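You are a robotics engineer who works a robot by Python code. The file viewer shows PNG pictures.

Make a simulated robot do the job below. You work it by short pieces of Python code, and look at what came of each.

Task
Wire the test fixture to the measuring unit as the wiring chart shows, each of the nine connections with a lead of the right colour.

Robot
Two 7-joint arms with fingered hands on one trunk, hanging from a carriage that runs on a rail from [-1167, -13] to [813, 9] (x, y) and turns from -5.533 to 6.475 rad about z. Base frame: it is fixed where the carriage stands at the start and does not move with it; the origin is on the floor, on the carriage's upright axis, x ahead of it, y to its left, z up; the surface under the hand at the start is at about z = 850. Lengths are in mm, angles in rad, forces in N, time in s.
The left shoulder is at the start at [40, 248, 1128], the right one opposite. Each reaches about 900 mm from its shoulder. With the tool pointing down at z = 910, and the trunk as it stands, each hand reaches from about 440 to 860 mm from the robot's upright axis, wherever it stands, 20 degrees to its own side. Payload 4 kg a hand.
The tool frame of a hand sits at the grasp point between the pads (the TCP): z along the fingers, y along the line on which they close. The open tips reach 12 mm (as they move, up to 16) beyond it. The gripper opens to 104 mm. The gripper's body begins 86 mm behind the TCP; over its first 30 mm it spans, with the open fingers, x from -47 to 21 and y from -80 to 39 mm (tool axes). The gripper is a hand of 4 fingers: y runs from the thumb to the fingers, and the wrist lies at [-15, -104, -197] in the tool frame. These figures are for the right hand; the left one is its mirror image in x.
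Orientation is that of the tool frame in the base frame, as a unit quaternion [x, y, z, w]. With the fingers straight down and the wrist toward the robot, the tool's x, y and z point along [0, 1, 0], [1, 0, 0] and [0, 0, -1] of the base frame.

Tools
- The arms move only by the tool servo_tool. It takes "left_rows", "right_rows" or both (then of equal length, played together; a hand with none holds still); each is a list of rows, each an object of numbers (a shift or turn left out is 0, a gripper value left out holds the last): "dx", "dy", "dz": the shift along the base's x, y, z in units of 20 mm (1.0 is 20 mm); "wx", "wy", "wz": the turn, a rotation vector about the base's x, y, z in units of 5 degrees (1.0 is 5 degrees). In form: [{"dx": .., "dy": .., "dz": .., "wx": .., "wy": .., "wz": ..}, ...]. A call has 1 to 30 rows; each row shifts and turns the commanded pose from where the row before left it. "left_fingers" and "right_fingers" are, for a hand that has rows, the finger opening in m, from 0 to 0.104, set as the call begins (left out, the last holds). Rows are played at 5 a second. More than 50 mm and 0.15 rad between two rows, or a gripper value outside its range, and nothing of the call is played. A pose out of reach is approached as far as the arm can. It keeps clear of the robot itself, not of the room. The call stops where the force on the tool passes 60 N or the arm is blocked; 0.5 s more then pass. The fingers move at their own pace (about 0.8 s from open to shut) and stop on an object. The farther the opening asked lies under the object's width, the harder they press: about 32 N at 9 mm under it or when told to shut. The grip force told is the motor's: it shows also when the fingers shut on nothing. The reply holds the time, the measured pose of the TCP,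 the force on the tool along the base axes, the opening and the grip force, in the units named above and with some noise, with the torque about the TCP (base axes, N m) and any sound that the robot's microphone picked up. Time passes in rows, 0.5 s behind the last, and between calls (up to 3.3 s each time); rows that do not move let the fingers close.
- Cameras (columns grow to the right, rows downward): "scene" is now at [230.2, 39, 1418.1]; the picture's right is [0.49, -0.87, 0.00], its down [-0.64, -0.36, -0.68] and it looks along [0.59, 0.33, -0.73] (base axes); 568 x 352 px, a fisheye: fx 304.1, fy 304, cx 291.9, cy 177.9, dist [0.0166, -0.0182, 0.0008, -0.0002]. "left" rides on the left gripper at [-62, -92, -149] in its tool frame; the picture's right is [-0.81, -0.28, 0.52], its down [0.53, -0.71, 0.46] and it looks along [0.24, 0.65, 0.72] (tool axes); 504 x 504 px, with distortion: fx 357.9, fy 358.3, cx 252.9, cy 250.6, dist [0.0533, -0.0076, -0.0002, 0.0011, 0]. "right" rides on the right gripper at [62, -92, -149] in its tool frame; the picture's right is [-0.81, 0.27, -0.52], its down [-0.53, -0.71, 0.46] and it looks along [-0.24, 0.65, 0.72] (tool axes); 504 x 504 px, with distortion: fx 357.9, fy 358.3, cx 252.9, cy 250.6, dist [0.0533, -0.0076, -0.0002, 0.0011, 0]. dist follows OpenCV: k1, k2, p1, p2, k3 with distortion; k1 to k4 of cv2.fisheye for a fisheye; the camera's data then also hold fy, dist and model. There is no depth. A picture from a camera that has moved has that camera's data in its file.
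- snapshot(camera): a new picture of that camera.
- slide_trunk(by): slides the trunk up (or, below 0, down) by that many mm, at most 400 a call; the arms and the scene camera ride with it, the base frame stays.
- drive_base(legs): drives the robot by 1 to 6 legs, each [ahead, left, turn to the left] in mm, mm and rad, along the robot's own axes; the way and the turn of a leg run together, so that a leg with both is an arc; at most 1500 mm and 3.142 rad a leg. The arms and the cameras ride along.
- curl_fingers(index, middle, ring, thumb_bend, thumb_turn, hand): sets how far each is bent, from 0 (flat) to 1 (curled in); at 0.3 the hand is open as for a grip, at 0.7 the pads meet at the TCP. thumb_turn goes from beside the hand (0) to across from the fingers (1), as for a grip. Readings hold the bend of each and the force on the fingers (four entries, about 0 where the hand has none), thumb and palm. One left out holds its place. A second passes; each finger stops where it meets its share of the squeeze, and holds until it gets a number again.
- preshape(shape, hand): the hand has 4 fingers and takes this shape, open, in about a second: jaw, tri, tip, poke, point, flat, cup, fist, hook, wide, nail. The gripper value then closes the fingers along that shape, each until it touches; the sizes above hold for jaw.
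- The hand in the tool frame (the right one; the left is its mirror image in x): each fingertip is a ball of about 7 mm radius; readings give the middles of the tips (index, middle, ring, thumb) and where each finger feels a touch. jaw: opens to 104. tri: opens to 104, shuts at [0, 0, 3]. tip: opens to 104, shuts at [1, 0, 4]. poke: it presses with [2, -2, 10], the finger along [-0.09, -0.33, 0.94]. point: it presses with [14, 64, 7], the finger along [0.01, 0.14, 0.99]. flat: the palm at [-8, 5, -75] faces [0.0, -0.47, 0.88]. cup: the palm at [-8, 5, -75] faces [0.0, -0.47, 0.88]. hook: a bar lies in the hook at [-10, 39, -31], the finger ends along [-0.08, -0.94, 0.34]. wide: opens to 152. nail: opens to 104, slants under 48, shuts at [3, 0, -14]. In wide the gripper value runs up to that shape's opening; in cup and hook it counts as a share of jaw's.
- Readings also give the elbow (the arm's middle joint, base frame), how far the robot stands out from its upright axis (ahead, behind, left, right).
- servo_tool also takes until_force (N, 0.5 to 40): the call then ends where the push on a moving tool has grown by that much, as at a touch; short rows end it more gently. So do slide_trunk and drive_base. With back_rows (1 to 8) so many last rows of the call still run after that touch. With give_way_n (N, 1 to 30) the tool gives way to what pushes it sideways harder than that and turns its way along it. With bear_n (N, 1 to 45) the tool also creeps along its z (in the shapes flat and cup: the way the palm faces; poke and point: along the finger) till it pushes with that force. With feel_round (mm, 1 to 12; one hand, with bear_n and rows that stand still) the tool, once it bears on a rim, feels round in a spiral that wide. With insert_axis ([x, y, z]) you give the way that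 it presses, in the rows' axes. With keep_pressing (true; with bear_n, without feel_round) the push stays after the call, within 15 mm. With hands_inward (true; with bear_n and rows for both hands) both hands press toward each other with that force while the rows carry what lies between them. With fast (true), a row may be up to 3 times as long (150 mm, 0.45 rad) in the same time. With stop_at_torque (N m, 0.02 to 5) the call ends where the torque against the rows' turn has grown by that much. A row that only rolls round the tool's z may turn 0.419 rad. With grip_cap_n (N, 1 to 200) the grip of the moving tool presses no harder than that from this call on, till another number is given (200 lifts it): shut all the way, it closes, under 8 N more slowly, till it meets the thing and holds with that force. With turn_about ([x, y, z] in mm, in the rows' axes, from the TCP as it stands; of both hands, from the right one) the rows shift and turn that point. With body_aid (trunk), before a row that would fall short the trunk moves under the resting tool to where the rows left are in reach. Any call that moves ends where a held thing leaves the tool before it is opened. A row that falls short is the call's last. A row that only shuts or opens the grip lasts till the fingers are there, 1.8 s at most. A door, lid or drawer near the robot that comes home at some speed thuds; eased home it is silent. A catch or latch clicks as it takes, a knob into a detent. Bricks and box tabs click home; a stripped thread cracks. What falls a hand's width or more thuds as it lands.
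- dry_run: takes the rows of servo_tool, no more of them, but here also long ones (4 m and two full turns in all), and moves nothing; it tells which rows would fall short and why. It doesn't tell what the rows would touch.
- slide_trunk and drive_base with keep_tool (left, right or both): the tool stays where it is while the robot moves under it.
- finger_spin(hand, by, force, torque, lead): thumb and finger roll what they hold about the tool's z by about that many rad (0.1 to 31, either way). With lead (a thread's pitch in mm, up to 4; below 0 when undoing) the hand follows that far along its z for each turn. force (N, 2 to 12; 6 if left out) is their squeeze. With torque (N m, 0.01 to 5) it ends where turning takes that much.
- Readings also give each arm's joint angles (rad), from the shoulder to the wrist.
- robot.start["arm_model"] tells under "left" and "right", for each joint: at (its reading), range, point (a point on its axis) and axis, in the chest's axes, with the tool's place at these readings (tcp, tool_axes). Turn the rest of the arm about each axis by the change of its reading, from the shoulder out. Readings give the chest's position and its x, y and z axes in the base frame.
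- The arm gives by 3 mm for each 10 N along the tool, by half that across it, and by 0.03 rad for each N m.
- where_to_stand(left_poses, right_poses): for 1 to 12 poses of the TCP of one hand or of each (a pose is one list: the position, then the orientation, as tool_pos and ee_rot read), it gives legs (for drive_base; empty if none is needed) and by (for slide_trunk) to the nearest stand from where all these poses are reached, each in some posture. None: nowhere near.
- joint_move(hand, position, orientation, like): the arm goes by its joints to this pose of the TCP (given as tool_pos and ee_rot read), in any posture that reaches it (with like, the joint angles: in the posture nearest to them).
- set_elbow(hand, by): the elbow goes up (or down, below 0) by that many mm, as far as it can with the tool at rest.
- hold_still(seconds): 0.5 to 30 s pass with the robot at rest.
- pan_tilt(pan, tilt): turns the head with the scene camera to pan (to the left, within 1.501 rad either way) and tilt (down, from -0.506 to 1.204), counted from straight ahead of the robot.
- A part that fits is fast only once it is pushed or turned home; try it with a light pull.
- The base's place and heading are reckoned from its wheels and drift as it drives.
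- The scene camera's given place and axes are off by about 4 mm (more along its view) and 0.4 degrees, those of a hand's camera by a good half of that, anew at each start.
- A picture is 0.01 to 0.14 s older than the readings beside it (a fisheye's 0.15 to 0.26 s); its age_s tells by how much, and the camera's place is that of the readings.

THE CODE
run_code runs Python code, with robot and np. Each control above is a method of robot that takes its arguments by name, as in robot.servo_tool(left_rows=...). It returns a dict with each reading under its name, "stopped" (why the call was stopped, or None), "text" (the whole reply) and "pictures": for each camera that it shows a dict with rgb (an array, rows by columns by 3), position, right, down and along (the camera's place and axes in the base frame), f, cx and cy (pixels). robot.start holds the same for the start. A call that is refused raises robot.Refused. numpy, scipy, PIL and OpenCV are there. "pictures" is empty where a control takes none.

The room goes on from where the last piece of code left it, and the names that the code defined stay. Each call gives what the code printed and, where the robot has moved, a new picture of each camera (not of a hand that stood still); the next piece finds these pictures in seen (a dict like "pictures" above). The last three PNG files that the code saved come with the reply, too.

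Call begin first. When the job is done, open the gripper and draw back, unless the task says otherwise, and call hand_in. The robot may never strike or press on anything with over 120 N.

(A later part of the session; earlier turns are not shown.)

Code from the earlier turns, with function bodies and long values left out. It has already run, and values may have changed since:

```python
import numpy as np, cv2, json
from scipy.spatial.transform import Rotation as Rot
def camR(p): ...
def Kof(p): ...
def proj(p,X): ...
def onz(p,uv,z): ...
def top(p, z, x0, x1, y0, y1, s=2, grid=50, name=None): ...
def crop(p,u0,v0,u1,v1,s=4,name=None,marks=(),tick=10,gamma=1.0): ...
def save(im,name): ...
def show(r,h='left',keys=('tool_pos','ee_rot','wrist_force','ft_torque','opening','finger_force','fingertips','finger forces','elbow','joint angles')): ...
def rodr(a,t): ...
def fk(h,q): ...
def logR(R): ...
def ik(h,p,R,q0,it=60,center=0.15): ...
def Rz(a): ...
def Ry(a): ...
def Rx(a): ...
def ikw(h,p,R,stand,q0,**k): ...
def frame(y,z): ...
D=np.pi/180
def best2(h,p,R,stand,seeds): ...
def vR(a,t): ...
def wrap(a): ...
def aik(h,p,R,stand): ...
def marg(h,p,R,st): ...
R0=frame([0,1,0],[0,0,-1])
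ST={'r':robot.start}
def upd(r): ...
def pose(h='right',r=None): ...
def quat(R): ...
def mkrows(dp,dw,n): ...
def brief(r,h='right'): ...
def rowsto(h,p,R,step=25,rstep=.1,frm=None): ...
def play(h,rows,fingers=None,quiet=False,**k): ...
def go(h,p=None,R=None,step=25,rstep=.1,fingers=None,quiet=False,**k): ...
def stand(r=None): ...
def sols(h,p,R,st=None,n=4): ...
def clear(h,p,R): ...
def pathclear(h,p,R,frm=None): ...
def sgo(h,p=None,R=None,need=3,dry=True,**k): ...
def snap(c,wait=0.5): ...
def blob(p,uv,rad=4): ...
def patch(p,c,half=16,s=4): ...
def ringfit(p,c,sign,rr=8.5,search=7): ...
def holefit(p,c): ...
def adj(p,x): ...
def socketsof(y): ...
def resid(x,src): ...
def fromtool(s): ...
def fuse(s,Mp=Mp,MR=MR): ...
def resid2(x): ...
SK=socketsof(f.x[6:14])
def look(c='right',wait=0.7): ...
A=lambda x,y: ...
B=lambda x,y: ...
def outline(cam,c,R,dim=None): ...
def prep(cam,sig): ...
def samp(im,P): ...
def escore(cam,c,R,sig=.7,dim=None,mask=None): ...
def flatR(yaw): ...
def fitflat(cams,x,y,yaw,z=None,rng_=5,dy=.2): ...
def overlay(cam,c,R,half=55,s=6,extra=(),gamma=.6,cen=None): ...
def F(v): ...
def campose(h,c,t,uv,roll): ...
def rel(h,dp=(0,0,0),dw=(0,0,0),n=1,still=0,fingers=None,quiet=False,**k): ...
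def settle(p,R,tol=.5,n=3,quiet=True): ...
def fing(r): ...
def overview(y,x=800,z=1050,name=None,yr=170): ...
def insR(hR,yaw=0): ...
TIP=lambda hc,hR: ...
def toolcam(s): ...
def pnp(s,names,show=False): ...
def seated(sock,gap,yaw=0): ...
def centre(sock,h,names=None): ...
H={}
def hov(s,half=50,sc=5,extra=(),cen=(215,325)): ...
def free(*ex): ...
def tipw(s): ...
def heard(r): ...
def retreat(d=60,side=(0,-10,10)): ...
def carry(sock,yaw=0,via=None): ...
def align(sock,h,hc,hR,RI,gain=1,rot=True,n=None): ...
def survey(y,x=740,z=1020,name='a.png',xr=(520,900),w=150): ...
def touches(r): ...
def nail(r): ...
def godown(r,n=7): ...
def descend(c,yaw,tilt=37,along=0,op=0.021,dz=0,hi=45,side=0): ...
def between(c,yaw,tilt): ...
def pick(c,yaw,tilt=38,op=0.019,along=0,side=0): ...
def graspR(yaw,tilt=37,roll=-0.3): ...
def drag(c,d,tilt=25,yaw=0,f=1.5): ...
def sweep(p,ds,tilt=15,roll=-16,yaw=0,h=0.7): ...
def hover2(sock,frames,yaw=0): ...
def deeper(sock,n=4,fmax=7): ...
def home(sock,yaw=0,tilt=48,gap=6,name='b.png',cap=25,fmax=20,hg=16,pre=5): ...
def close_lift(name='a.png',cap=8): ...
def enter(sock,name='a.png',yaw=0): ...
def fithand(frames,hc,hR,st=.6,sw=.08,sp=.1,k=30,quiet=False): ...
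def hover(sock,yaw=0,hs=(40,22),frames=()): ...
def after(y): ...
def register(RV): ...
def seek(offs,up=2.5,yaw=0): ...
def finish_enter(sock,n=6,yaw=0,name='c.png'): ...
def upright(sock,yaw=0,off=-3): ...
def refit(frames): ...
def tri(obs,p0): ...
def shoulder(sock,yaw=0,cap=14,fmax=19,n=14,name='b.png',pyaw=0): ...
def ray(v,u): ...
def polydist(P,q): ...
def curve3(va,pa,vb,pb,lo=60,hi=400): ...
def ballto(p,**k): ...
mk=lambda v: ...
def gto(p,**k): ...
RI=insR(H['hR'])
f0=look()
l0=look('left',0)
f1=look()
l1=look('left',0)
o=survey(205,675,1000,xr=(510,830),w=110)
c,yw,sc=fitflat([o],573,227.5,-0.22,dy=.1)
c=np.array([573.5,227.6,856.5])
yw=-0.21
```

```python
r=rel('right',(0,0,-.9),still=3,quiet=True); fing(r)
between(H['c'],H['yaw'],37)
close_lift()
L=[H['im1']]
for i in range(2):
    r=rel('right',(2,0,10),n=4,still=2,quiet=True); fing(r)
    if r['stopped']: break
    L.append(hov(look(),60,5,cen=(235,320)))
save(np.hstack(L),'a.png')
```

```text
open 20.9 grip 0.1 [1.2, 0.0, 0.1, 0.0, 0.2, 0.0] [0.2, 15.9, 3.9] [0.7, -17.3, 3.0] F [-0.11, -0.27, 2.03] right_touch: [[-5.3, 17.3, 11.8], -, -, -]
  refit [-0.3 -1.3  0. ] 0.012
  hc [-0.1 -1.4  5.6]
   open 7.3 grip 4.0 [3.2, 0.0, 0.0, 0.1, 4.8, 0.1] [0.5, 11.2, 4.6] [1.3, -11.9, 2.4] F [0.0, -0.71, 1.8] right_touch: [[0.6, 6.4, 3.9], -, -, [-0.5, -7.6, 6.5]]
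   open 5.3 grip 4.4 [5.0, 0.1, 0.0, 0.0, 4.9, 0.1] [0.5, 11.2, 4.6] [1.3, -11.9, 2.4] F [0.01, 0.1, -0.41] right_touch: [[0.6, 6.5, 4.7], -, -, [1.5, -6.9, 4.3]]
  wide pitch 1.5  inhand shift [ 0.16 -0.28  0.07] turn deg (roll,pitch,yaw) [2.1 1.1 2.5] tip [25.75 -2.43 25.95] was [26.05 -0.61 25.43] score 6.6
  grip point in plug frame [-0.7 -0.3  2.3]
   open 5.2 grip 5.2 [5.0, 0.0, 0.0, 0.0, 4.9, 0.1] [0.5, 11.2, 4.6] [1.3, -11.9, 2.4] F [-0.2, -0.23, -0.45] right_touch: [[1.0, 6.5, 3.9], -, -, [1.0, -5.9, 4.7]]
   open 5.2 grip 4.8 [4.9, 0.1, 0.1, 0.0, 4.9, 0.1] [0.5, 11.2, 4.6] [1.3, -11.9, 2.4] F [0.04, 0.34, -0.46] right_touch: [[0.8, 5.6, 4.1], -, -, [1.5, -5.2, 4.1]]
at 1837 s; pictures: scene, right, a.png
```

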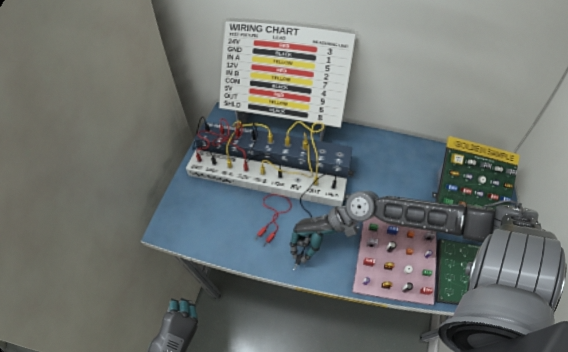

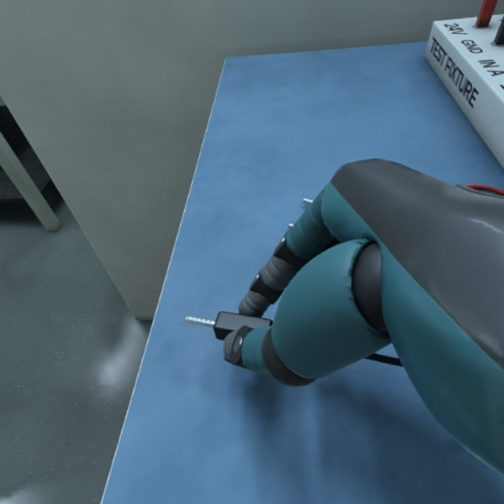

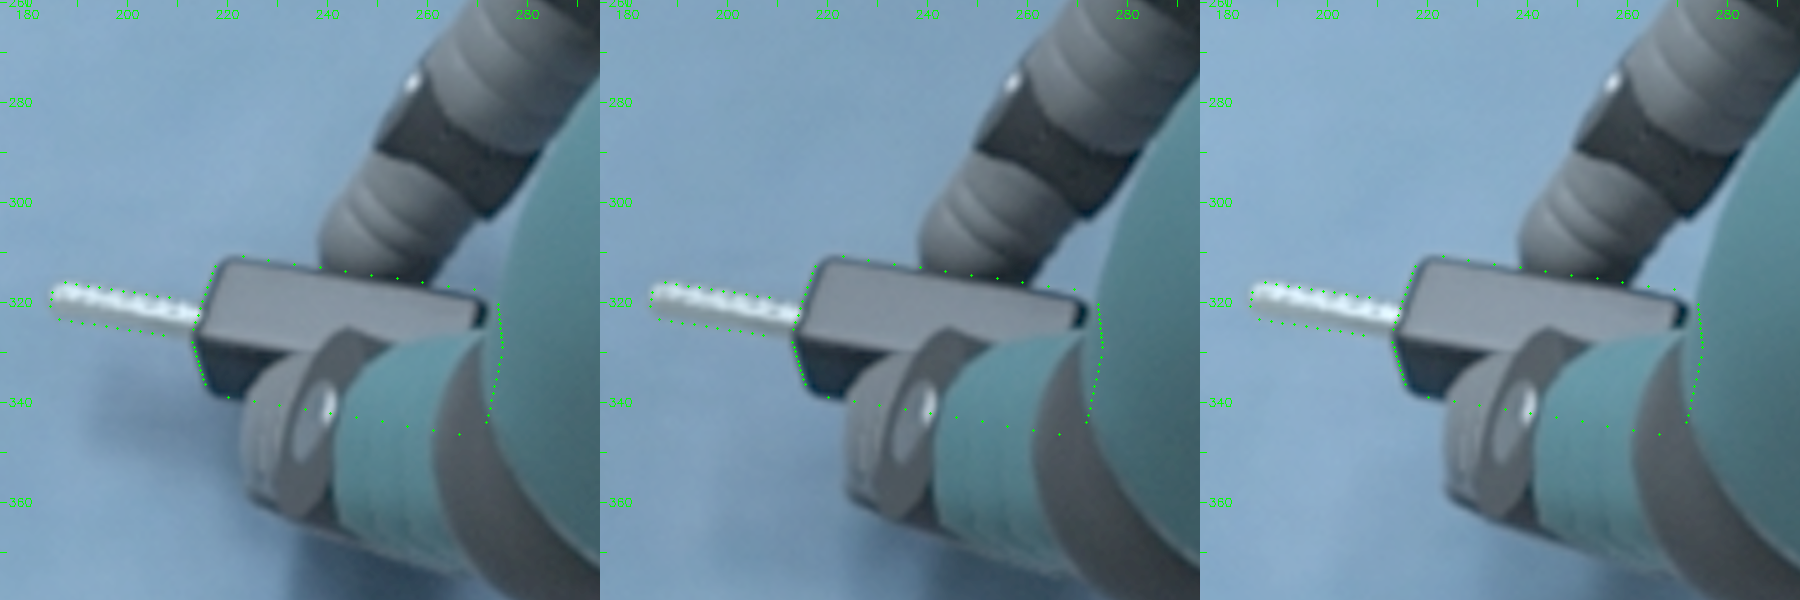

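```python
def held(r): return (not r['stopped']) and r['right_fingertips'][0][1]-r['right_fingertips'][3][1]>18
def route(pts,step=8,rstep=.05):
    fs=[]
    for p,R in pts:
        r=sgo('right',p,R,step=step,rstep=rstep,quiet=True); f=look(); fs.append(f); fing(ST['r'])
        if not held(r): print('LOST?'); break
    return fs
RI=insR(H['hR'])
fs=route([((600,222,935),Rz(-.1)@Ry(22*D)@R0),((650,210,985),Ry(-10*D)@R0),((740,200,1035),RI)])
save(np.hstack([hov(f,60,5,cen=(235,320)) for f in fs]),'a.png')
l=look('left',0); save(crop(l,220,0,504,260,s=3),'b.png'); brief(ST['r'])
```

```text
open 5.2 grip 5.3 [4.9, 0.0, 0.0, 0.0, 4.9, 0.1] [0.5, 11.2, 4.6] [1.3, -11.9, 2.4] F [-0.04, -0.42, -0.39] right_touch: [[0.6, 5.7, 4.0], -, -, [0.7, -5.7, 4.0]]
   open 5.2 grip 5.1 [4.9, 0.0, 0.0, 0.1, 4.9, 0.1] [0.5, 11.2, 4.6] [1.3, -11.9, 2.4] F [-0.1, 0.08, -0.24] right_touch: [[1.5, 6.3, 3.7], -, -, [0.8, -5.2, 3.7]]
   open 5.2 grip 5.2 [4.9, 0.0, 0.0, 0.1, 4.8, 0.1] [0.5, 11.2, 4.6] [1.3, -11.9, 2.4] F [-0.02, 0.02, -0.22] right_touch: [[0.7, 5.7, 4.4], -, -, [1.0, -5.7, 4.1]]
  right stop: None pos [738.3, 201.5, 1035.9] F [-0.02, 0.02, -0.22] open 5.2 grip 5.2 q [-0.78, 0.86, 0.22, 2.37, -0.26, -0.92, 0.18] elb [605.0, -261.0, 1210.0] cz 1380.0
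at 1848 s; pictures: scene, right, a.png, b.png
```

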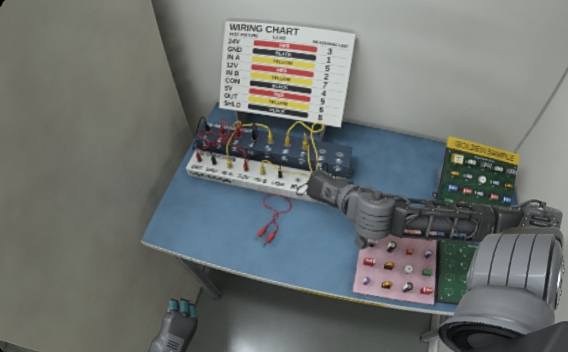

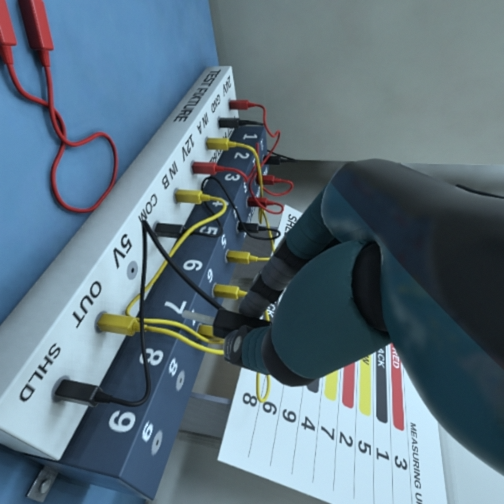

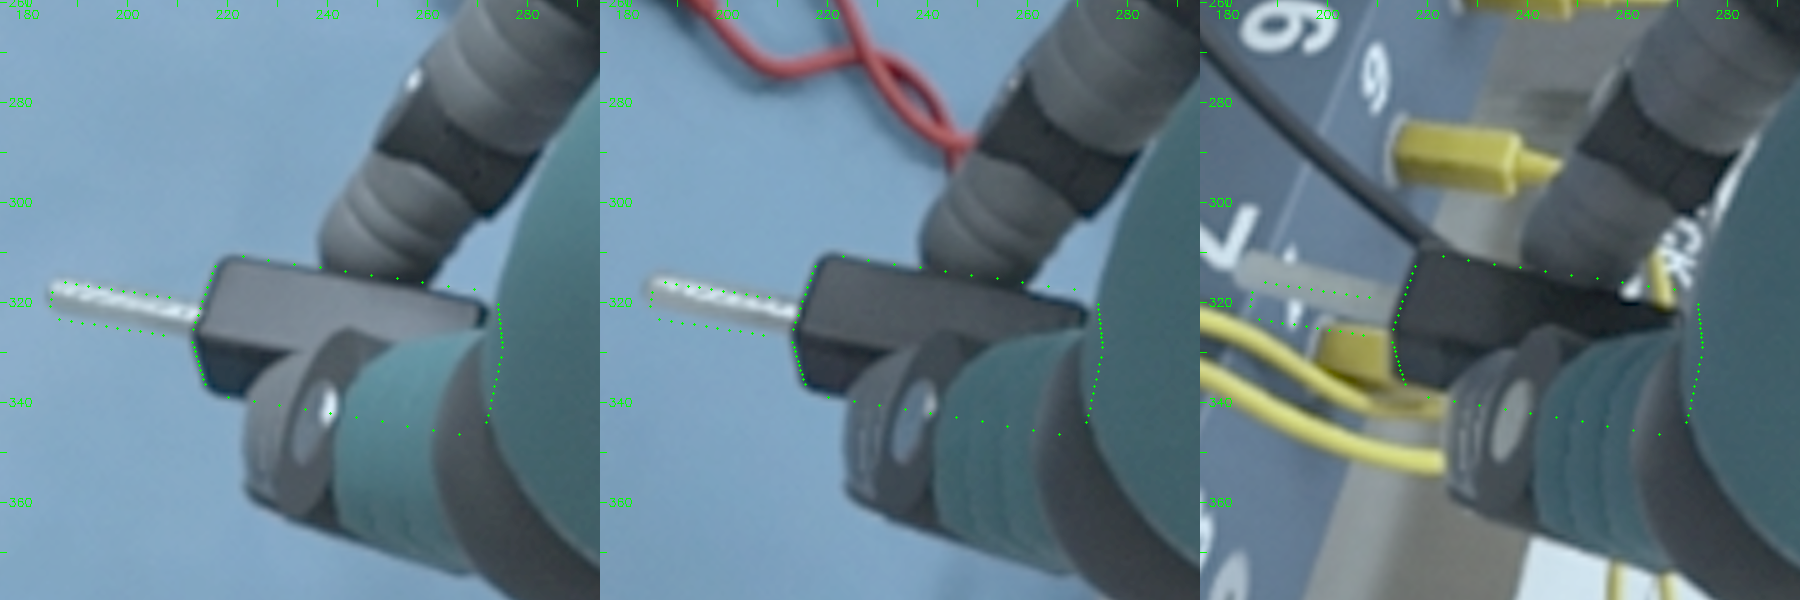

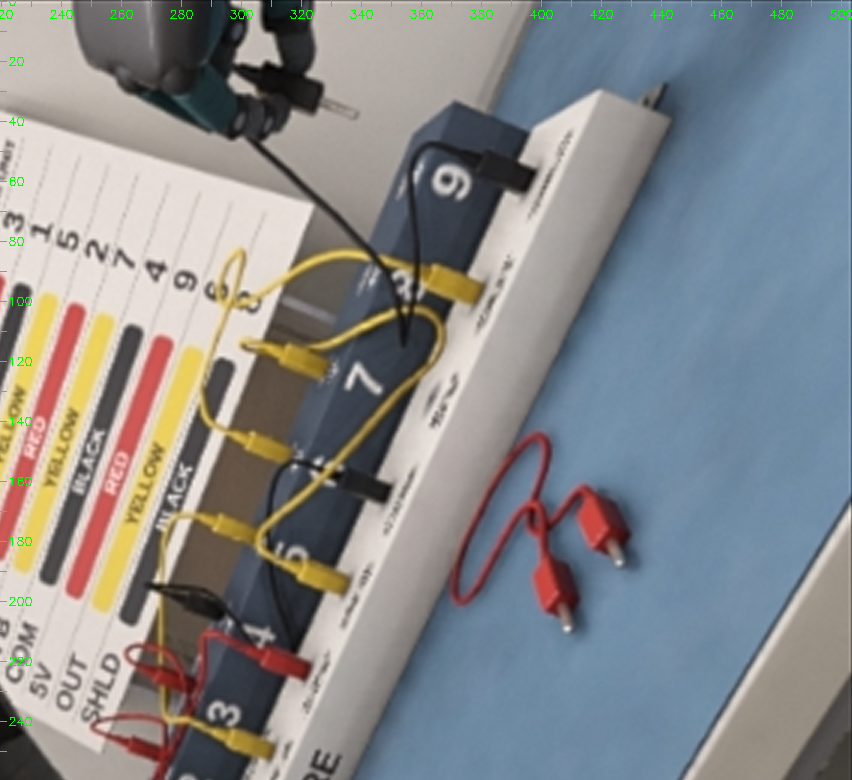

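```python
fs=route([((815,205,1035),RI),((868,222,1008),RI)])
refit(fs)
save(np.hstack([hov(f) for f in fs]),'a.png')
l=look('left',0); save(crop(l,220,0,504,260,s=3),'b.png'); brief(ST['r'])
```

```text
open 5.2 grip 5.5 [4.8, 0.0, 0.0, 0.1, 5.0, 0.0] [0.5, 11.2, 4.6] [1.3, -11.9, 2.4] F [0.13, -0.01, 0.02] right_touch: [[-0.1, 6.2, 4.1], -, -, [1.2, -6.4, 3.6]]
   open 5.2 grip 5.0 [4.9, 0.0, 0.1, 0.1, 5.0, 0.0] [0.5, 11.2, 4.6] [1.3, -11.9, 2.4] F [-0.09, -0.28, -0.22] right_touch: [[0.9, 6.4, 4.9], -, -, [0.8, -5.9, 4.0]]
  wide pitch -11.5  inhand shift [ 0.34 -0.64  0.41] turn deg (roll,pitch,yaw) [ -1.  -11.5   2.8] tip [30.19 -2.95 20.38] was [26.05 -0.61 25.43] score 7.4
  right stop: None pos [867.9, 223.5, 1008.9] F [-0.09, -0.28, -0.22] open 5.2 grip 5.0 q [-0.61, 0.99, 0.22, 1.98, -0.1, -0.66, 0.18] elb [647.0, -222.0, 1226.0] cz 1380.3
at 1854 s; pictures: scene, right, a.png, b.png
```

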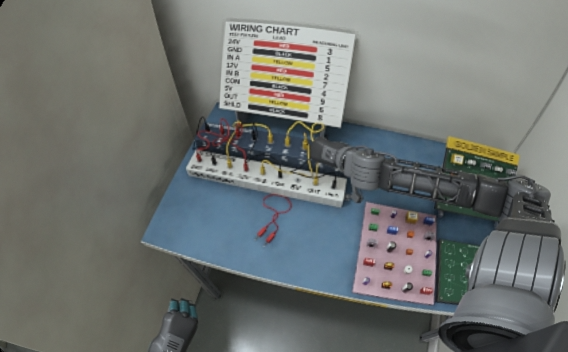

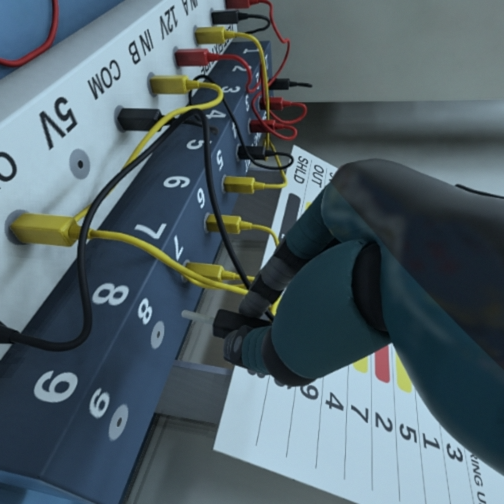

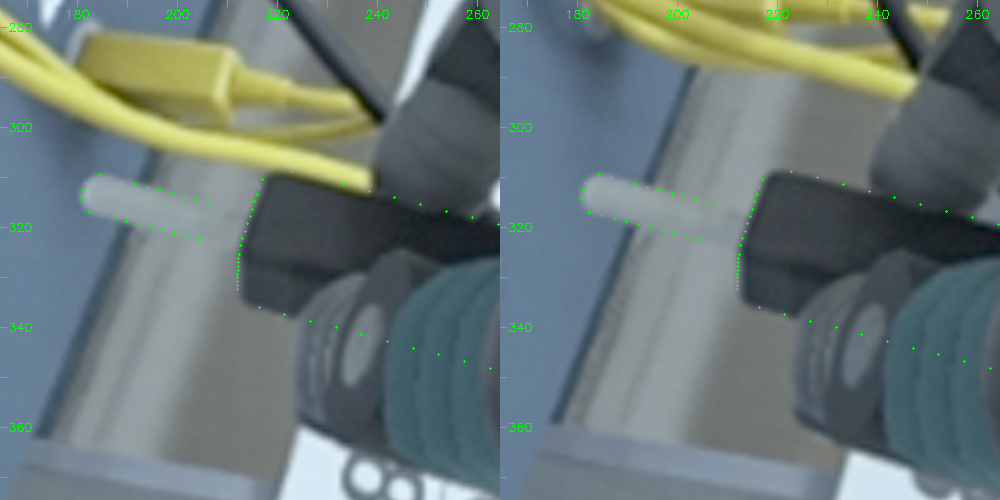

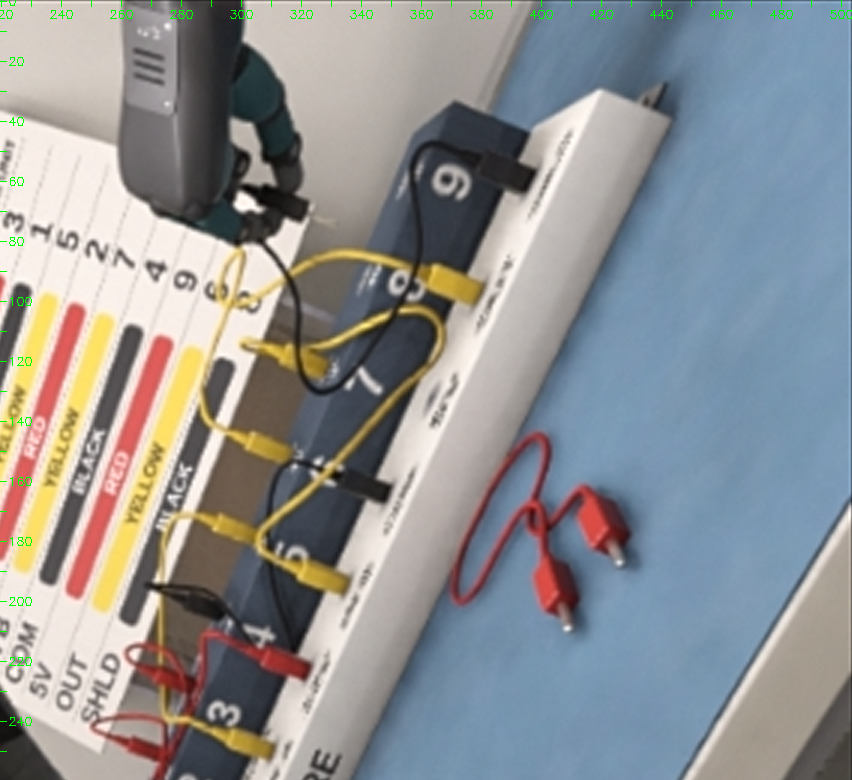

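```python
hover('U8',hs=(26,14),frames=fs[-1:]); brief(ST['r']); fing(ST['r'])
l=look('left',0); s=H['fr'][-1]
save(overlay(l,s['tp']+s['tR']@H['hc'],s['tR']@H['hR'],half=35,s=10),'b.png')
```

```text
open 5.9 grip 5.1 [5.6, 0.1, 0.1, 0.1, 5.6, 0.0] [0.5, 11.2, 4.6] [0.2, -11.0, 3.1] F [-0.05, -0.04, -0.16] right_touch: [[1.5, 6.7, 3.7], -, -, [-0.2, -5.4, 2.4]]
  wide pitch -6.5  inhand shift [ 0.22 -0.64  0.42] turn deg (roll,pitch,yaw) [ 0.9 -5.   1.7] tip [28.04 -1.8  23.49] was [26.05 -0.16 25.43] score 7.2
  tip-socket [ 2.64  2.93 14.64] turn [-1.2  6.3 -0. ] ['F7', 'U8', 'U9']
  tip-socket [ 0.35 -0.21  8.84] turn [0. 0. 0.] ['F7', 'U9']
  at [0.07 1.04 4.  ] ['F7', 'U9']
  right stop: None pos [915.1, 237.8, 974.7] F [-0.22, -0.06, 0.15] open 5.9 grip 5.2 q [-0.4, 0.94, 0.07, 1.76, -0.27, -0.57, 0.18] elb [645.0, -190.0, 1189.0] cz 1374.4
   open 5.9 grip 5.2 [5.6, 0.0, 0.0, 0.0, 5.6, 0.0] [0.5, 11.2, 4.6] [0.2, -11.0, 3.1] F [-0.22, -0.06, 0.15] right_touch: [[1.0, 7.3, 4.0], -, -, [0.0, -4.6, 3.3]]
at 1864 s; pictures: scene, right, a.png, b.png
```

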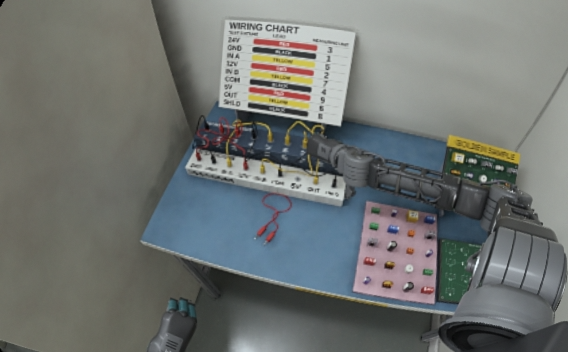

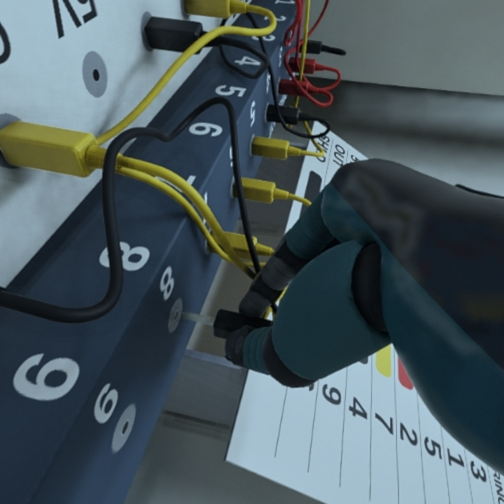

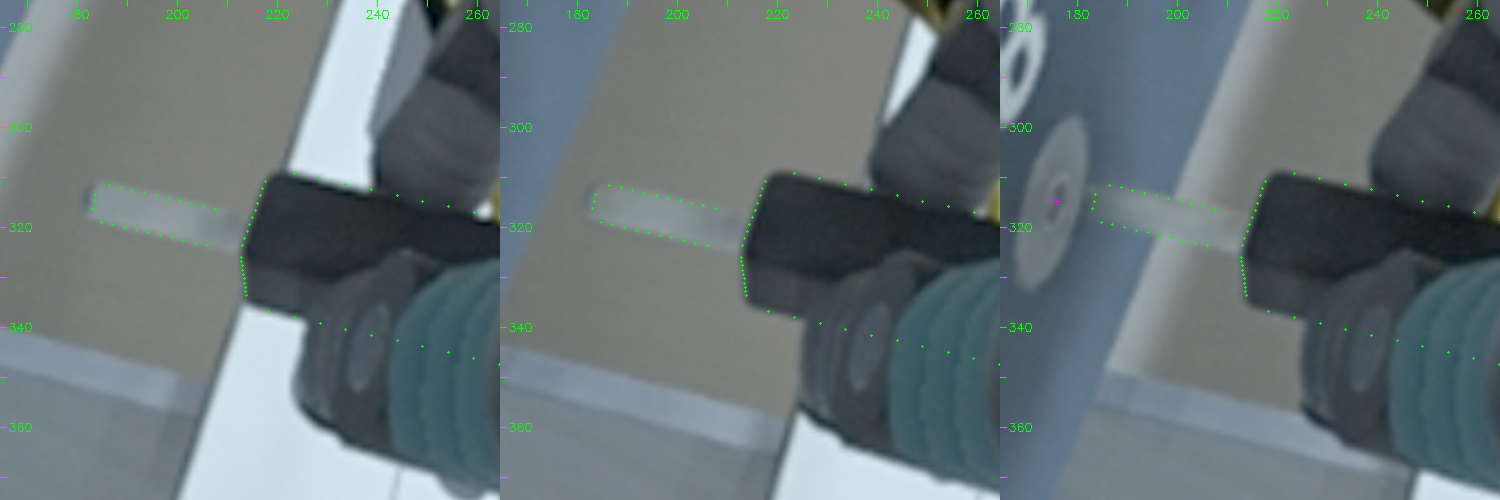

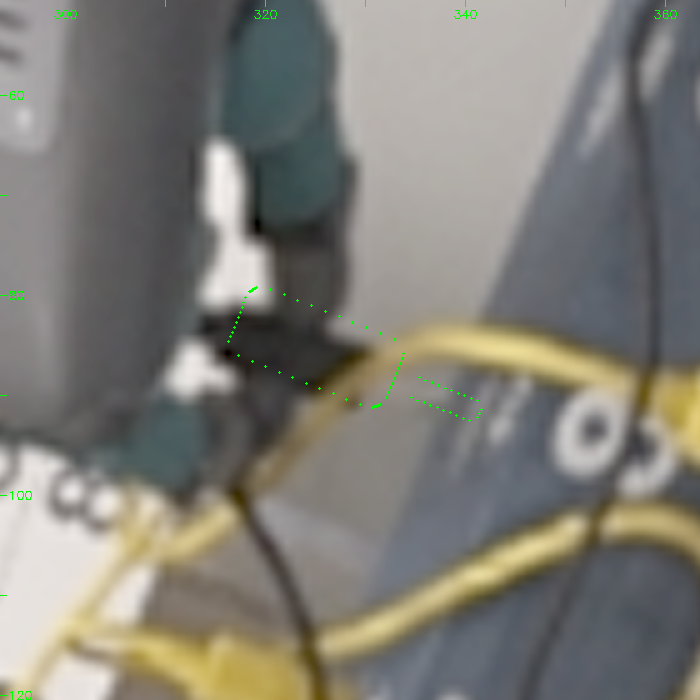

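```python
H['e']=np.array([-1.2,0.25,3.9]); ok=enter('U8'); print(ok)
```

```text
Fz [0.01, 0.19, 0.68, 2.1, 2.77, 4.11, 6.22] Fy [-0.06, -0.23, -0.11, 0.63, 0.31, -0.32, -0.16]
   open 5.0 grip 10.6 [10.9, 0.1, 0.0, 0.0, 11.6, 0.0] [0.7, 11.4, 4.2] [-1.5, -9.3, 3.2] F [-1.0, -0.16, 6.22] right_touch: [[0.7, 7.5, 3.8], -, -, [-1.1, -4.8, 2.9]]
  grip pt [-0.5  2.5 27.3] EARLY
False
at 1872 s; pictures: scene, right, a.png
```

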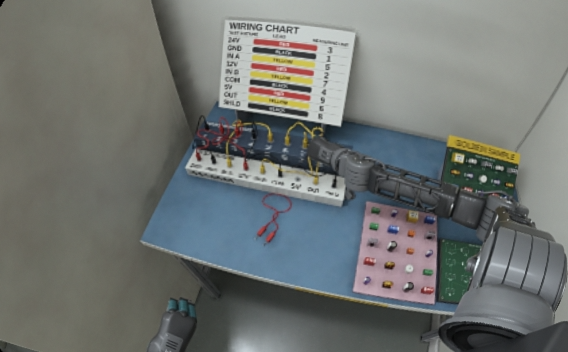

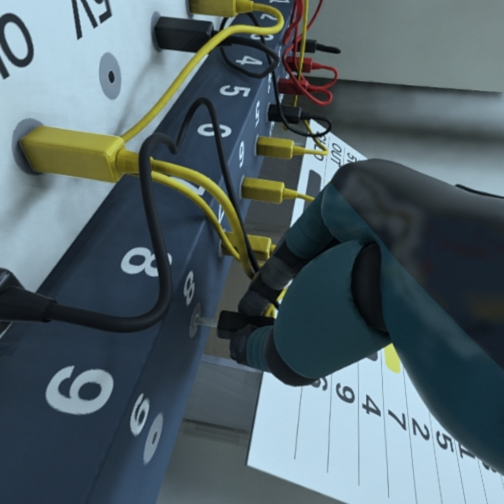

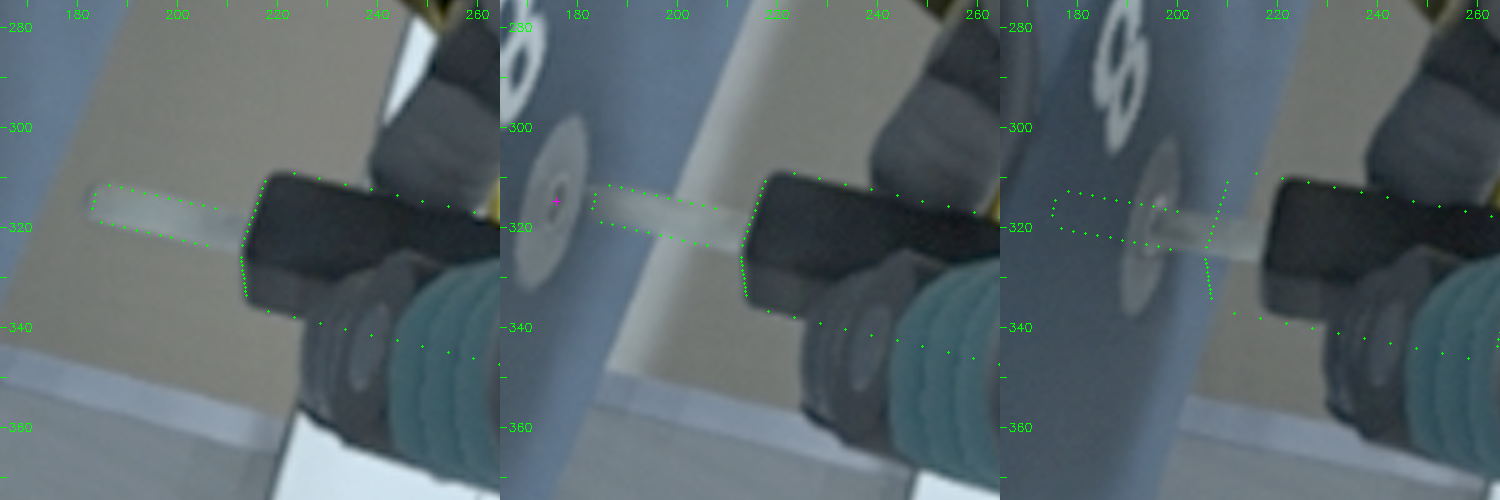

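```python
upright('U8',off=-3.5)
finish_enter('U8',n=6)
```

```text
grip pt [-0.9  1.7 28. ]
   open 4.7 grip 10.6 [11.5, 0.0, 0.0, 0.0, 10.4, 0.0] [0.6, 11.9, 4.8] [-0.8, -9.8, 2.4] F [-0.08, 1.35, 2.79] right_touch: [[1.0, 8.7, 3.4], -, -, [0.0, -4.2, 2.9]]
  Fz [3.4, 3.24, 2.9, 3.16, 4.25, 5.32] Fy [1.11, 0.93, 0.22, 0.15, 0.71, 0.59]
   open 5.0 grip 11.4 [11.6, 0.0, 0.0, 0.0, 11.2, 0.0] [1.9, 12.6, 5.8] [-2.0, -8.9, 3.2] F [-0.26, 0.59, 5.32] right_touch: [[0.7, 7.5, 4.2], -, -, [-1.5, -4.0, 2.8]]
  grip pt [-2.6  0.9 20.5]
at 1881 s; pictures: scene, right, c.png
```

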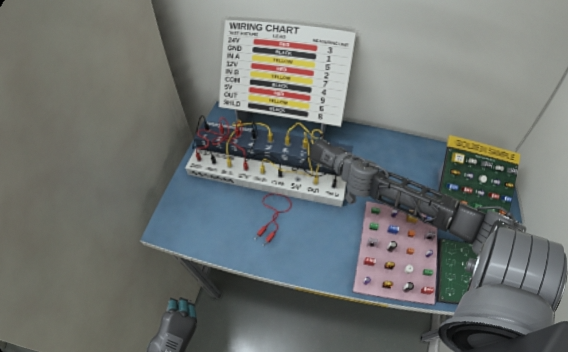

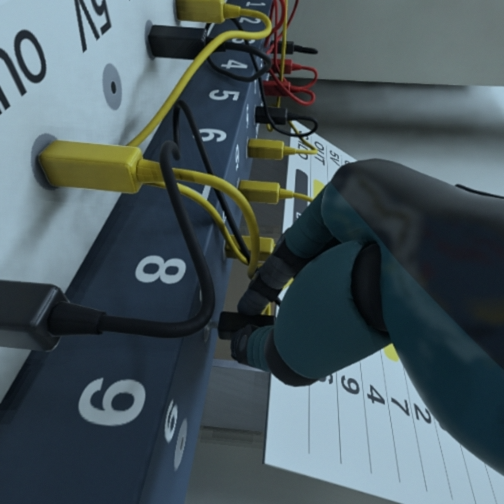

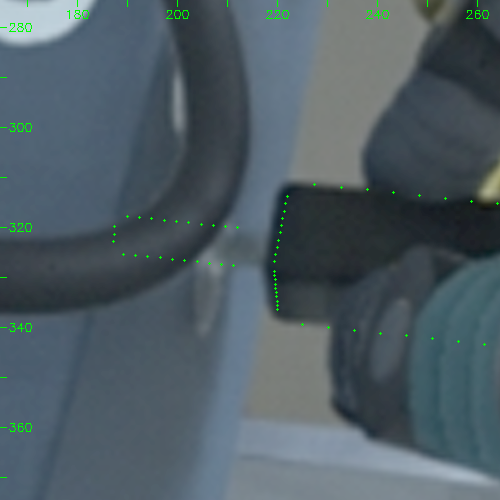

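```python
rel('right',(0,0,1),quiet=True)
ok=home('U8',tilt=48,gap=7,pre=3,hg=17); print(ok)
```

```text
centre by [4.7 2.1 5.4] [-6.4 16.1  1.4]
  grip point [ 0.9  0.6 23.5] ['F7', 'U9']
   open 4.9 grip 25.1 [24.2, 0.0, 0.1, 0.1, 23.5, 0.0] [0.8, 9.7, 3.3] [0.1, -10.0, 2.1] F [0.16, 0.43, -0.01] right_touch: [[1.2, 7.0, 3.2], -, -, [0.1, -4.2, 3.2]]
    2.5 [-0.29  0.04  3.05] dh 0.3 [0.8, 9.7, 3.3] [-1.0, -10.2, 3.1] 
    5.0 [-1.1  -1.35  6.84] dh 0.2 [0.8, 9.7, 3.3] [-1.0, -10.2, 3.1] 
    6.5 [-1.27 -1.54  8.78] dh 0.2 [0.8, 9.7, 3.3] [-2.3, -9.9, 1.2] 
    8.0 [-1.45 -1.42 10.62] dh 2.3 [0.8, 9.7, 3.3] [-2.3, -9.9, 1.2] 
    9.5 [-1.06 -0.2  10.4 ] dh 1.6 [0.8, 9.7, 3.3] [-2.9, -9.9, 1.7] 
    11.0 [-2.46 -0.41 11.54] dh 0.8 [0.8, 9.7, 3.3] [-4.4, -8.5, 2.1] 
    12.5 [-0.29  1.15  8.16] dh 1.3 [0.8, 9.7, 3.3] [-4.4, -8.5, 2.1] heard: snap
    14.0 [0.05 0.88 7.42] dh 0.6 [0.8, 9.7, 3.3] [-4.4, -8.5, 2.1] 
    15.5 [-0.62 -0.52 10.32] dh 0.3 [0.8, 9.7, 3.3] [-5.5, -9.7, 2.3] 
    17.0 [-0.88 -1.14 11.92] dh 0.3 [0.8, 9.7, 3.3] [-5.5, -9.7, 2.3] 
    18.5 [-0.88 -0.88 12.1 ] dh 0.2 [0.8, 9.7, 3.3] [-5.8, -8.7, 1.1] 
    20.0 [-1.   -0.91 14.01] dh 1.5 [0.8, 9.7, 3.3] [-7.0, -8.0, 0.4] 
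SNAP
True
at 1905 s; pictures: scene, right, b.png
```

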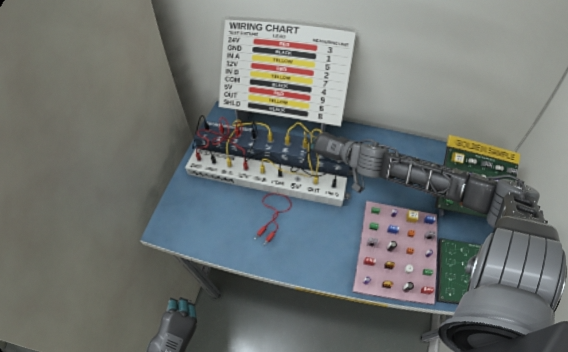

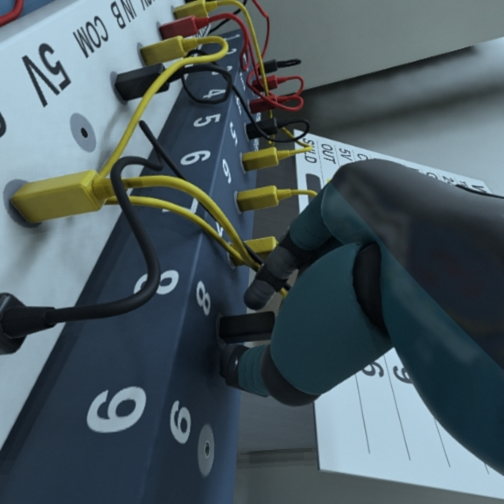

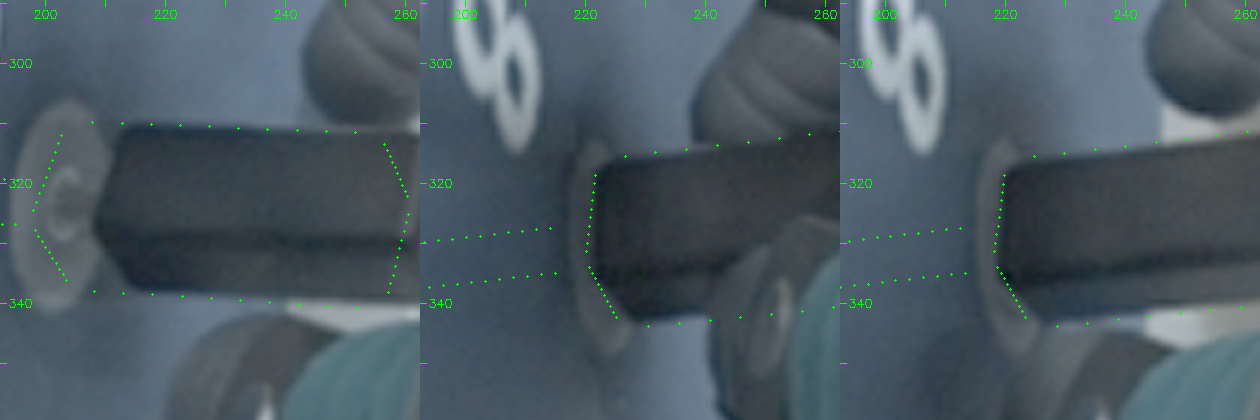

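```python
r=rel('right',(0,0,4),quiet=True)
ok=retreat(side=(0,-5,15)); print(ok)
sgo('right',(850,190,1065),Ry(-35*D)@R0,quiet=True,until_force=6); o1=look(); brief(ST['r'])
sgo('right',(870,300,1090),Rx(-20*D)@Ry(-15*D)@R0,quiet=True,until_force=6); o2=look(); brief(ST['r'])
mk=lambda v:[np.array(proj(v,SK[k]+[0,0,h])).ravel() for h in (0,20,40,60) for k in ('F7','U9')]
save(np.hstack([crop(o1,0,100,320,420,s=3,marks=mk(o1)),crop(o2,0,184,320,504,s=3,marks=mk(o2))]),'b.png')
o=survey(300,730,1025,xr=(540,860),w=120); brief(ST['r'])
print(fitflat([o],642,354,-0.38)); print(fitflat([o],630,325,-0.38))
```

```text
True
  right stop: None pos [851.0, 187.5, 1064.0] F [-0.1, 0.02, -0.28] open 25.0 grip 0.2 q [-1.07, 1.13, 0.79, 2.12, 0.65, -0.71, -0.07] elb [663.0, -250.0, 1299.0] cz 1376.4
  right stop: None pos [869.7, 300.0, 1090.3] F [0.09, -0.27, -0.19] open 25.0 grip 0.0 q [-0.93, 1.95, 0.56, 1.53, 1.63, -0.84, -0.23] elb [736.0, -47.0, 1434.0] cz 1376.5
  right stop: None pos [729.4, 297.1, 1026.5] F [0.13, 0.26, -0.12] open 25.0 grip 0.0 q [-0.97, 2.11, 0.44, 1.86, 1.36, -0.78, 0.34] elb [728.0, 2.0, 1455.0] cz 1376.1
(array([641.81114308, 355.93028975, 856.5       ]), np.float64(-0.331668481428249), np.float64(6.253895369113902))
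(array([630.71320744, 325.97201134, 856.5       ]), np.float64(-0.3233678039347105), np.float64(6.509481846420741))
at 1923 s; pictures: scene, right, b.png, a.png
```

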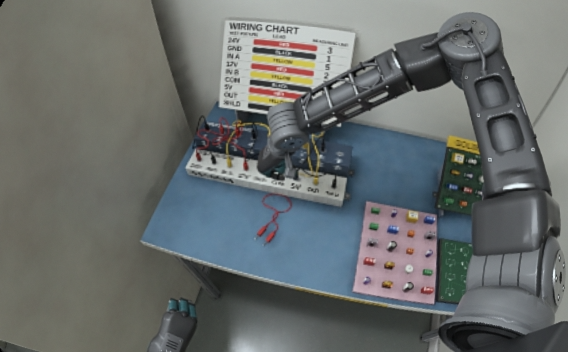

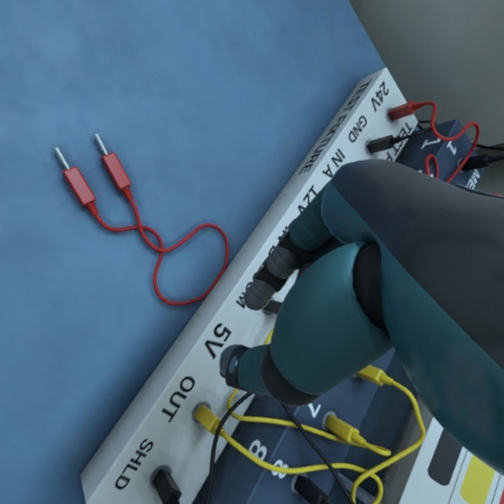

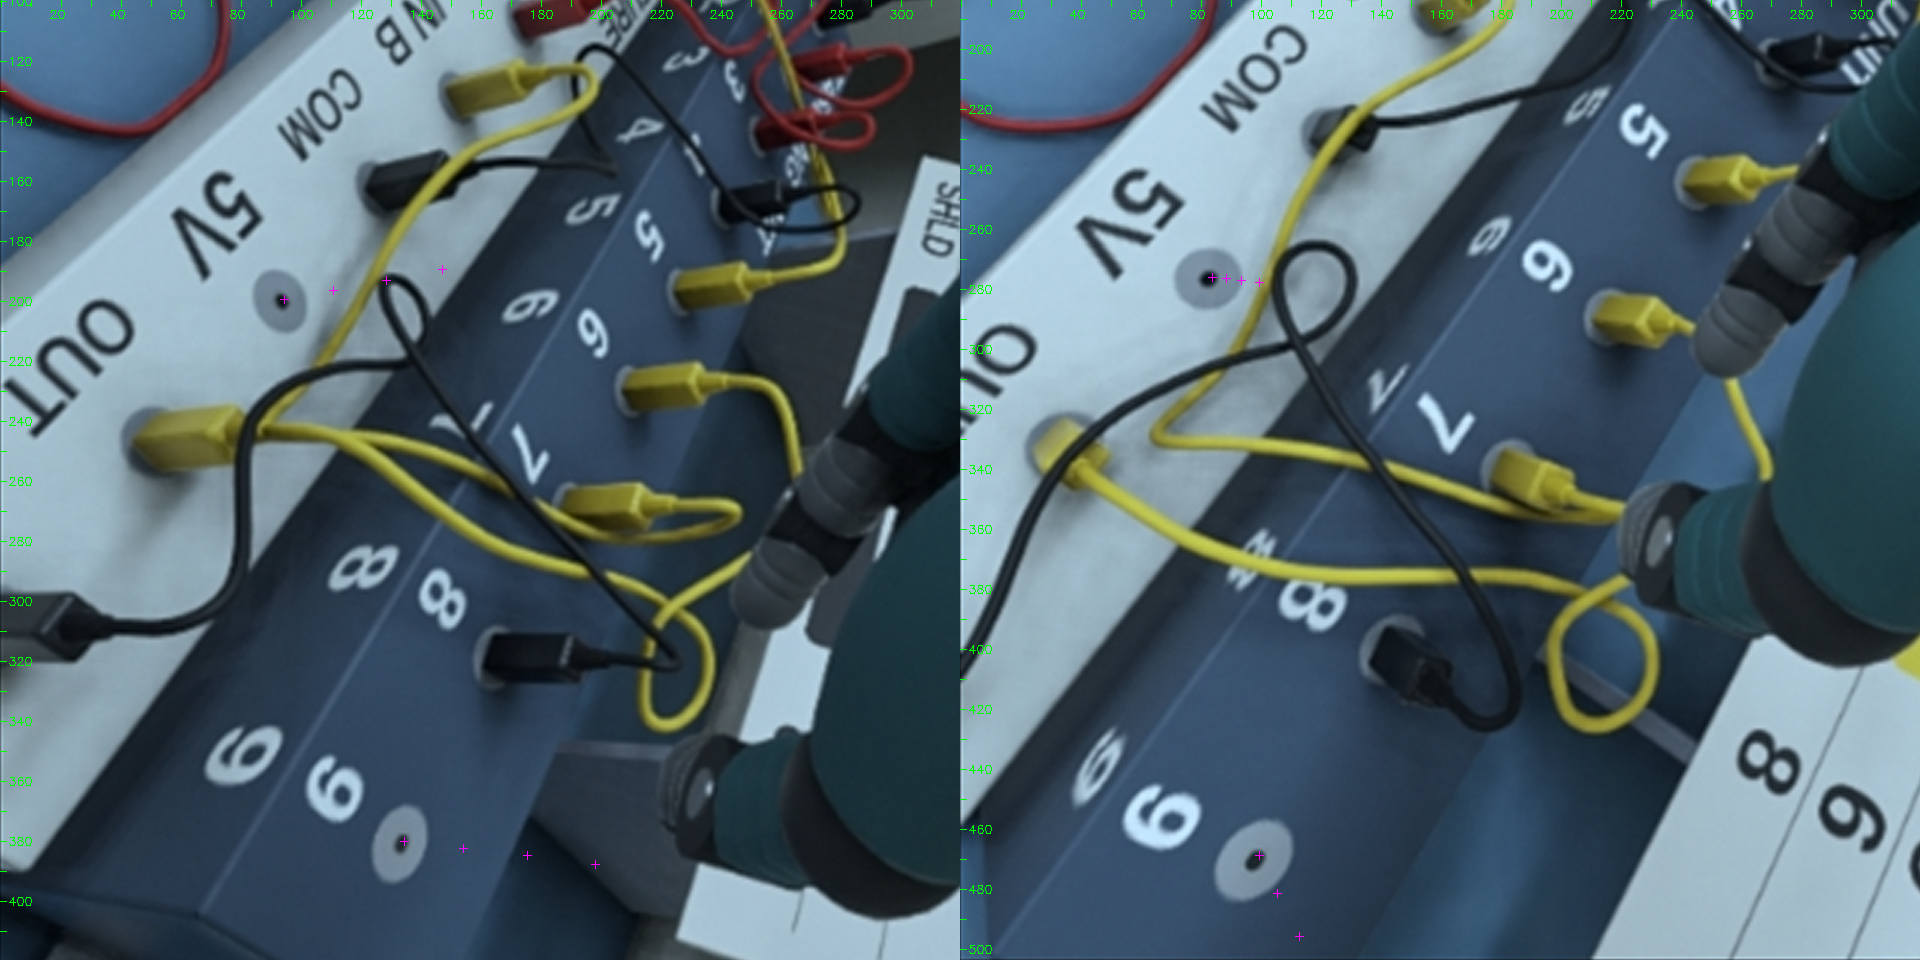

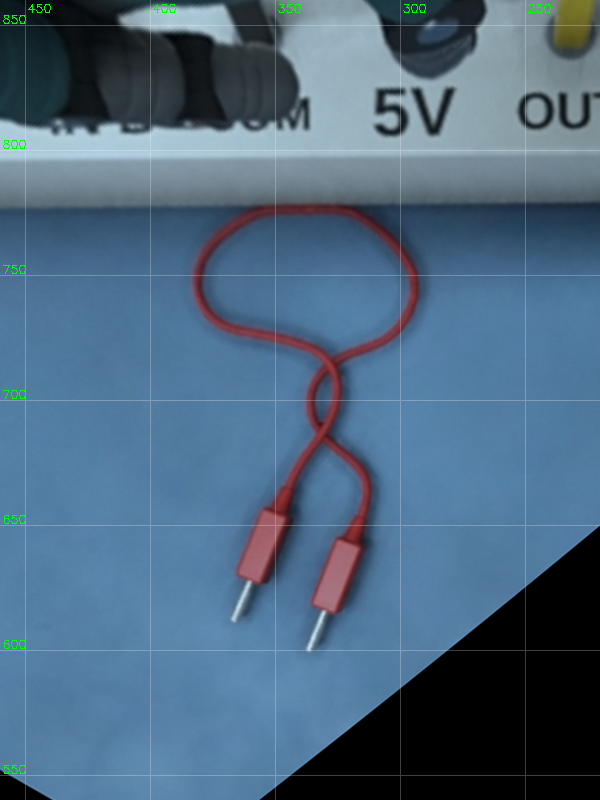

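```python
sgo('right',(690,330,1080),Ry(-15*D)@R0,quiet=True,until_force=6,fingers=0.021); brief(ST['r'])
q=Rot.from_matrix(Ry(-15*D)@R0).as_quat()
r=robot.joint_move(hand='right',position=[690,335,1085],orientation=q.tolist(),like=[0.1,0.9,-0.2,2.0,0.8,-1.1,-0.1]); ST['r']=r; brief(r)
c=np.array([642.3,355.8,856.5]); yw=-0.35
sgo('right',(c[0]+45,c[1]-10,965),Rz(yw*.6)@Ry(20*D)@R0,quiet=True,until_force=6); brief(ST['r'])
pick(c,yw,37,op=0.019,along=-1); brief(ST['r']); save(H['im0'],'a.png')
```

```text
right stop: None pos [689.1, 329.2, 1079.4] F [-0.1, -0.2, 0.3] open 21.5 grip 0.0 q [-0.83, 1.82, 0.45, 2.14, 0.83, -0.7, 0.7] elb [739.0, -84.0, 1420.0] cz 1376.1
  right stop: None pos [690.6, 335.6, 1085.4] F [0.5, 0.0, 0.0] open 21.5 grip 0.0 q [0.08, 0.99, -0.11, 2.13, 0.74, -1.25, 0.09] elb [683.0, -110.0, 1198.0] cz 1373.4
  right stop: None pos [684.9, 346.6, 964.0] F [0.5, -0.2, -0.5] open 21.5 grip 0.1 q [-0.02, 0.77, -0.03, 1.72, 1.13, -1.0, -0.02] elb [635.0, -111.0, 1143.0] cz 1373.4
target [645.4 354.7 861.8] at [647.0, 354.9, 862.6]
   open 17.2 grip 0.1 [0.0, 0.0, 0.0, 0.0, 1.9, 0.0] [-0.1, 16.1, 4.4] [-0.3, -16.8, 2.9] F [0.3, -0.11, 1.11] right_touch: [-, -, -, [-5.0, -18.8, 11.6]]
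   open 17.9 grip 0.1 [0.0, 0.0, 0.1, 0.1, 0.6, 0.0] [-0.1, 16.1, 4.4] [-0.3, -16.8, 2.9] F [0.17, 0.98, 0.96] right_touch: [-, -, -, [-5.6, -19.4, 11.6]]
  refit [ 0.9 -2.2  0. ] -0.021
  hc [-0.9 -2.3  6. ]
  right stop: None pos [647.0, 354.9, 862.6] F [-0.29, -0.05, 0.09] open 21.5 grip 0.1 q [-0.03, 0.55, -0.04, 1.43, 1.33, -0.85, -0.2] elb [580.0, -91.0, 1095.0] cz 1373.4
at 1946 s; pictures: scene, right, a.png
```

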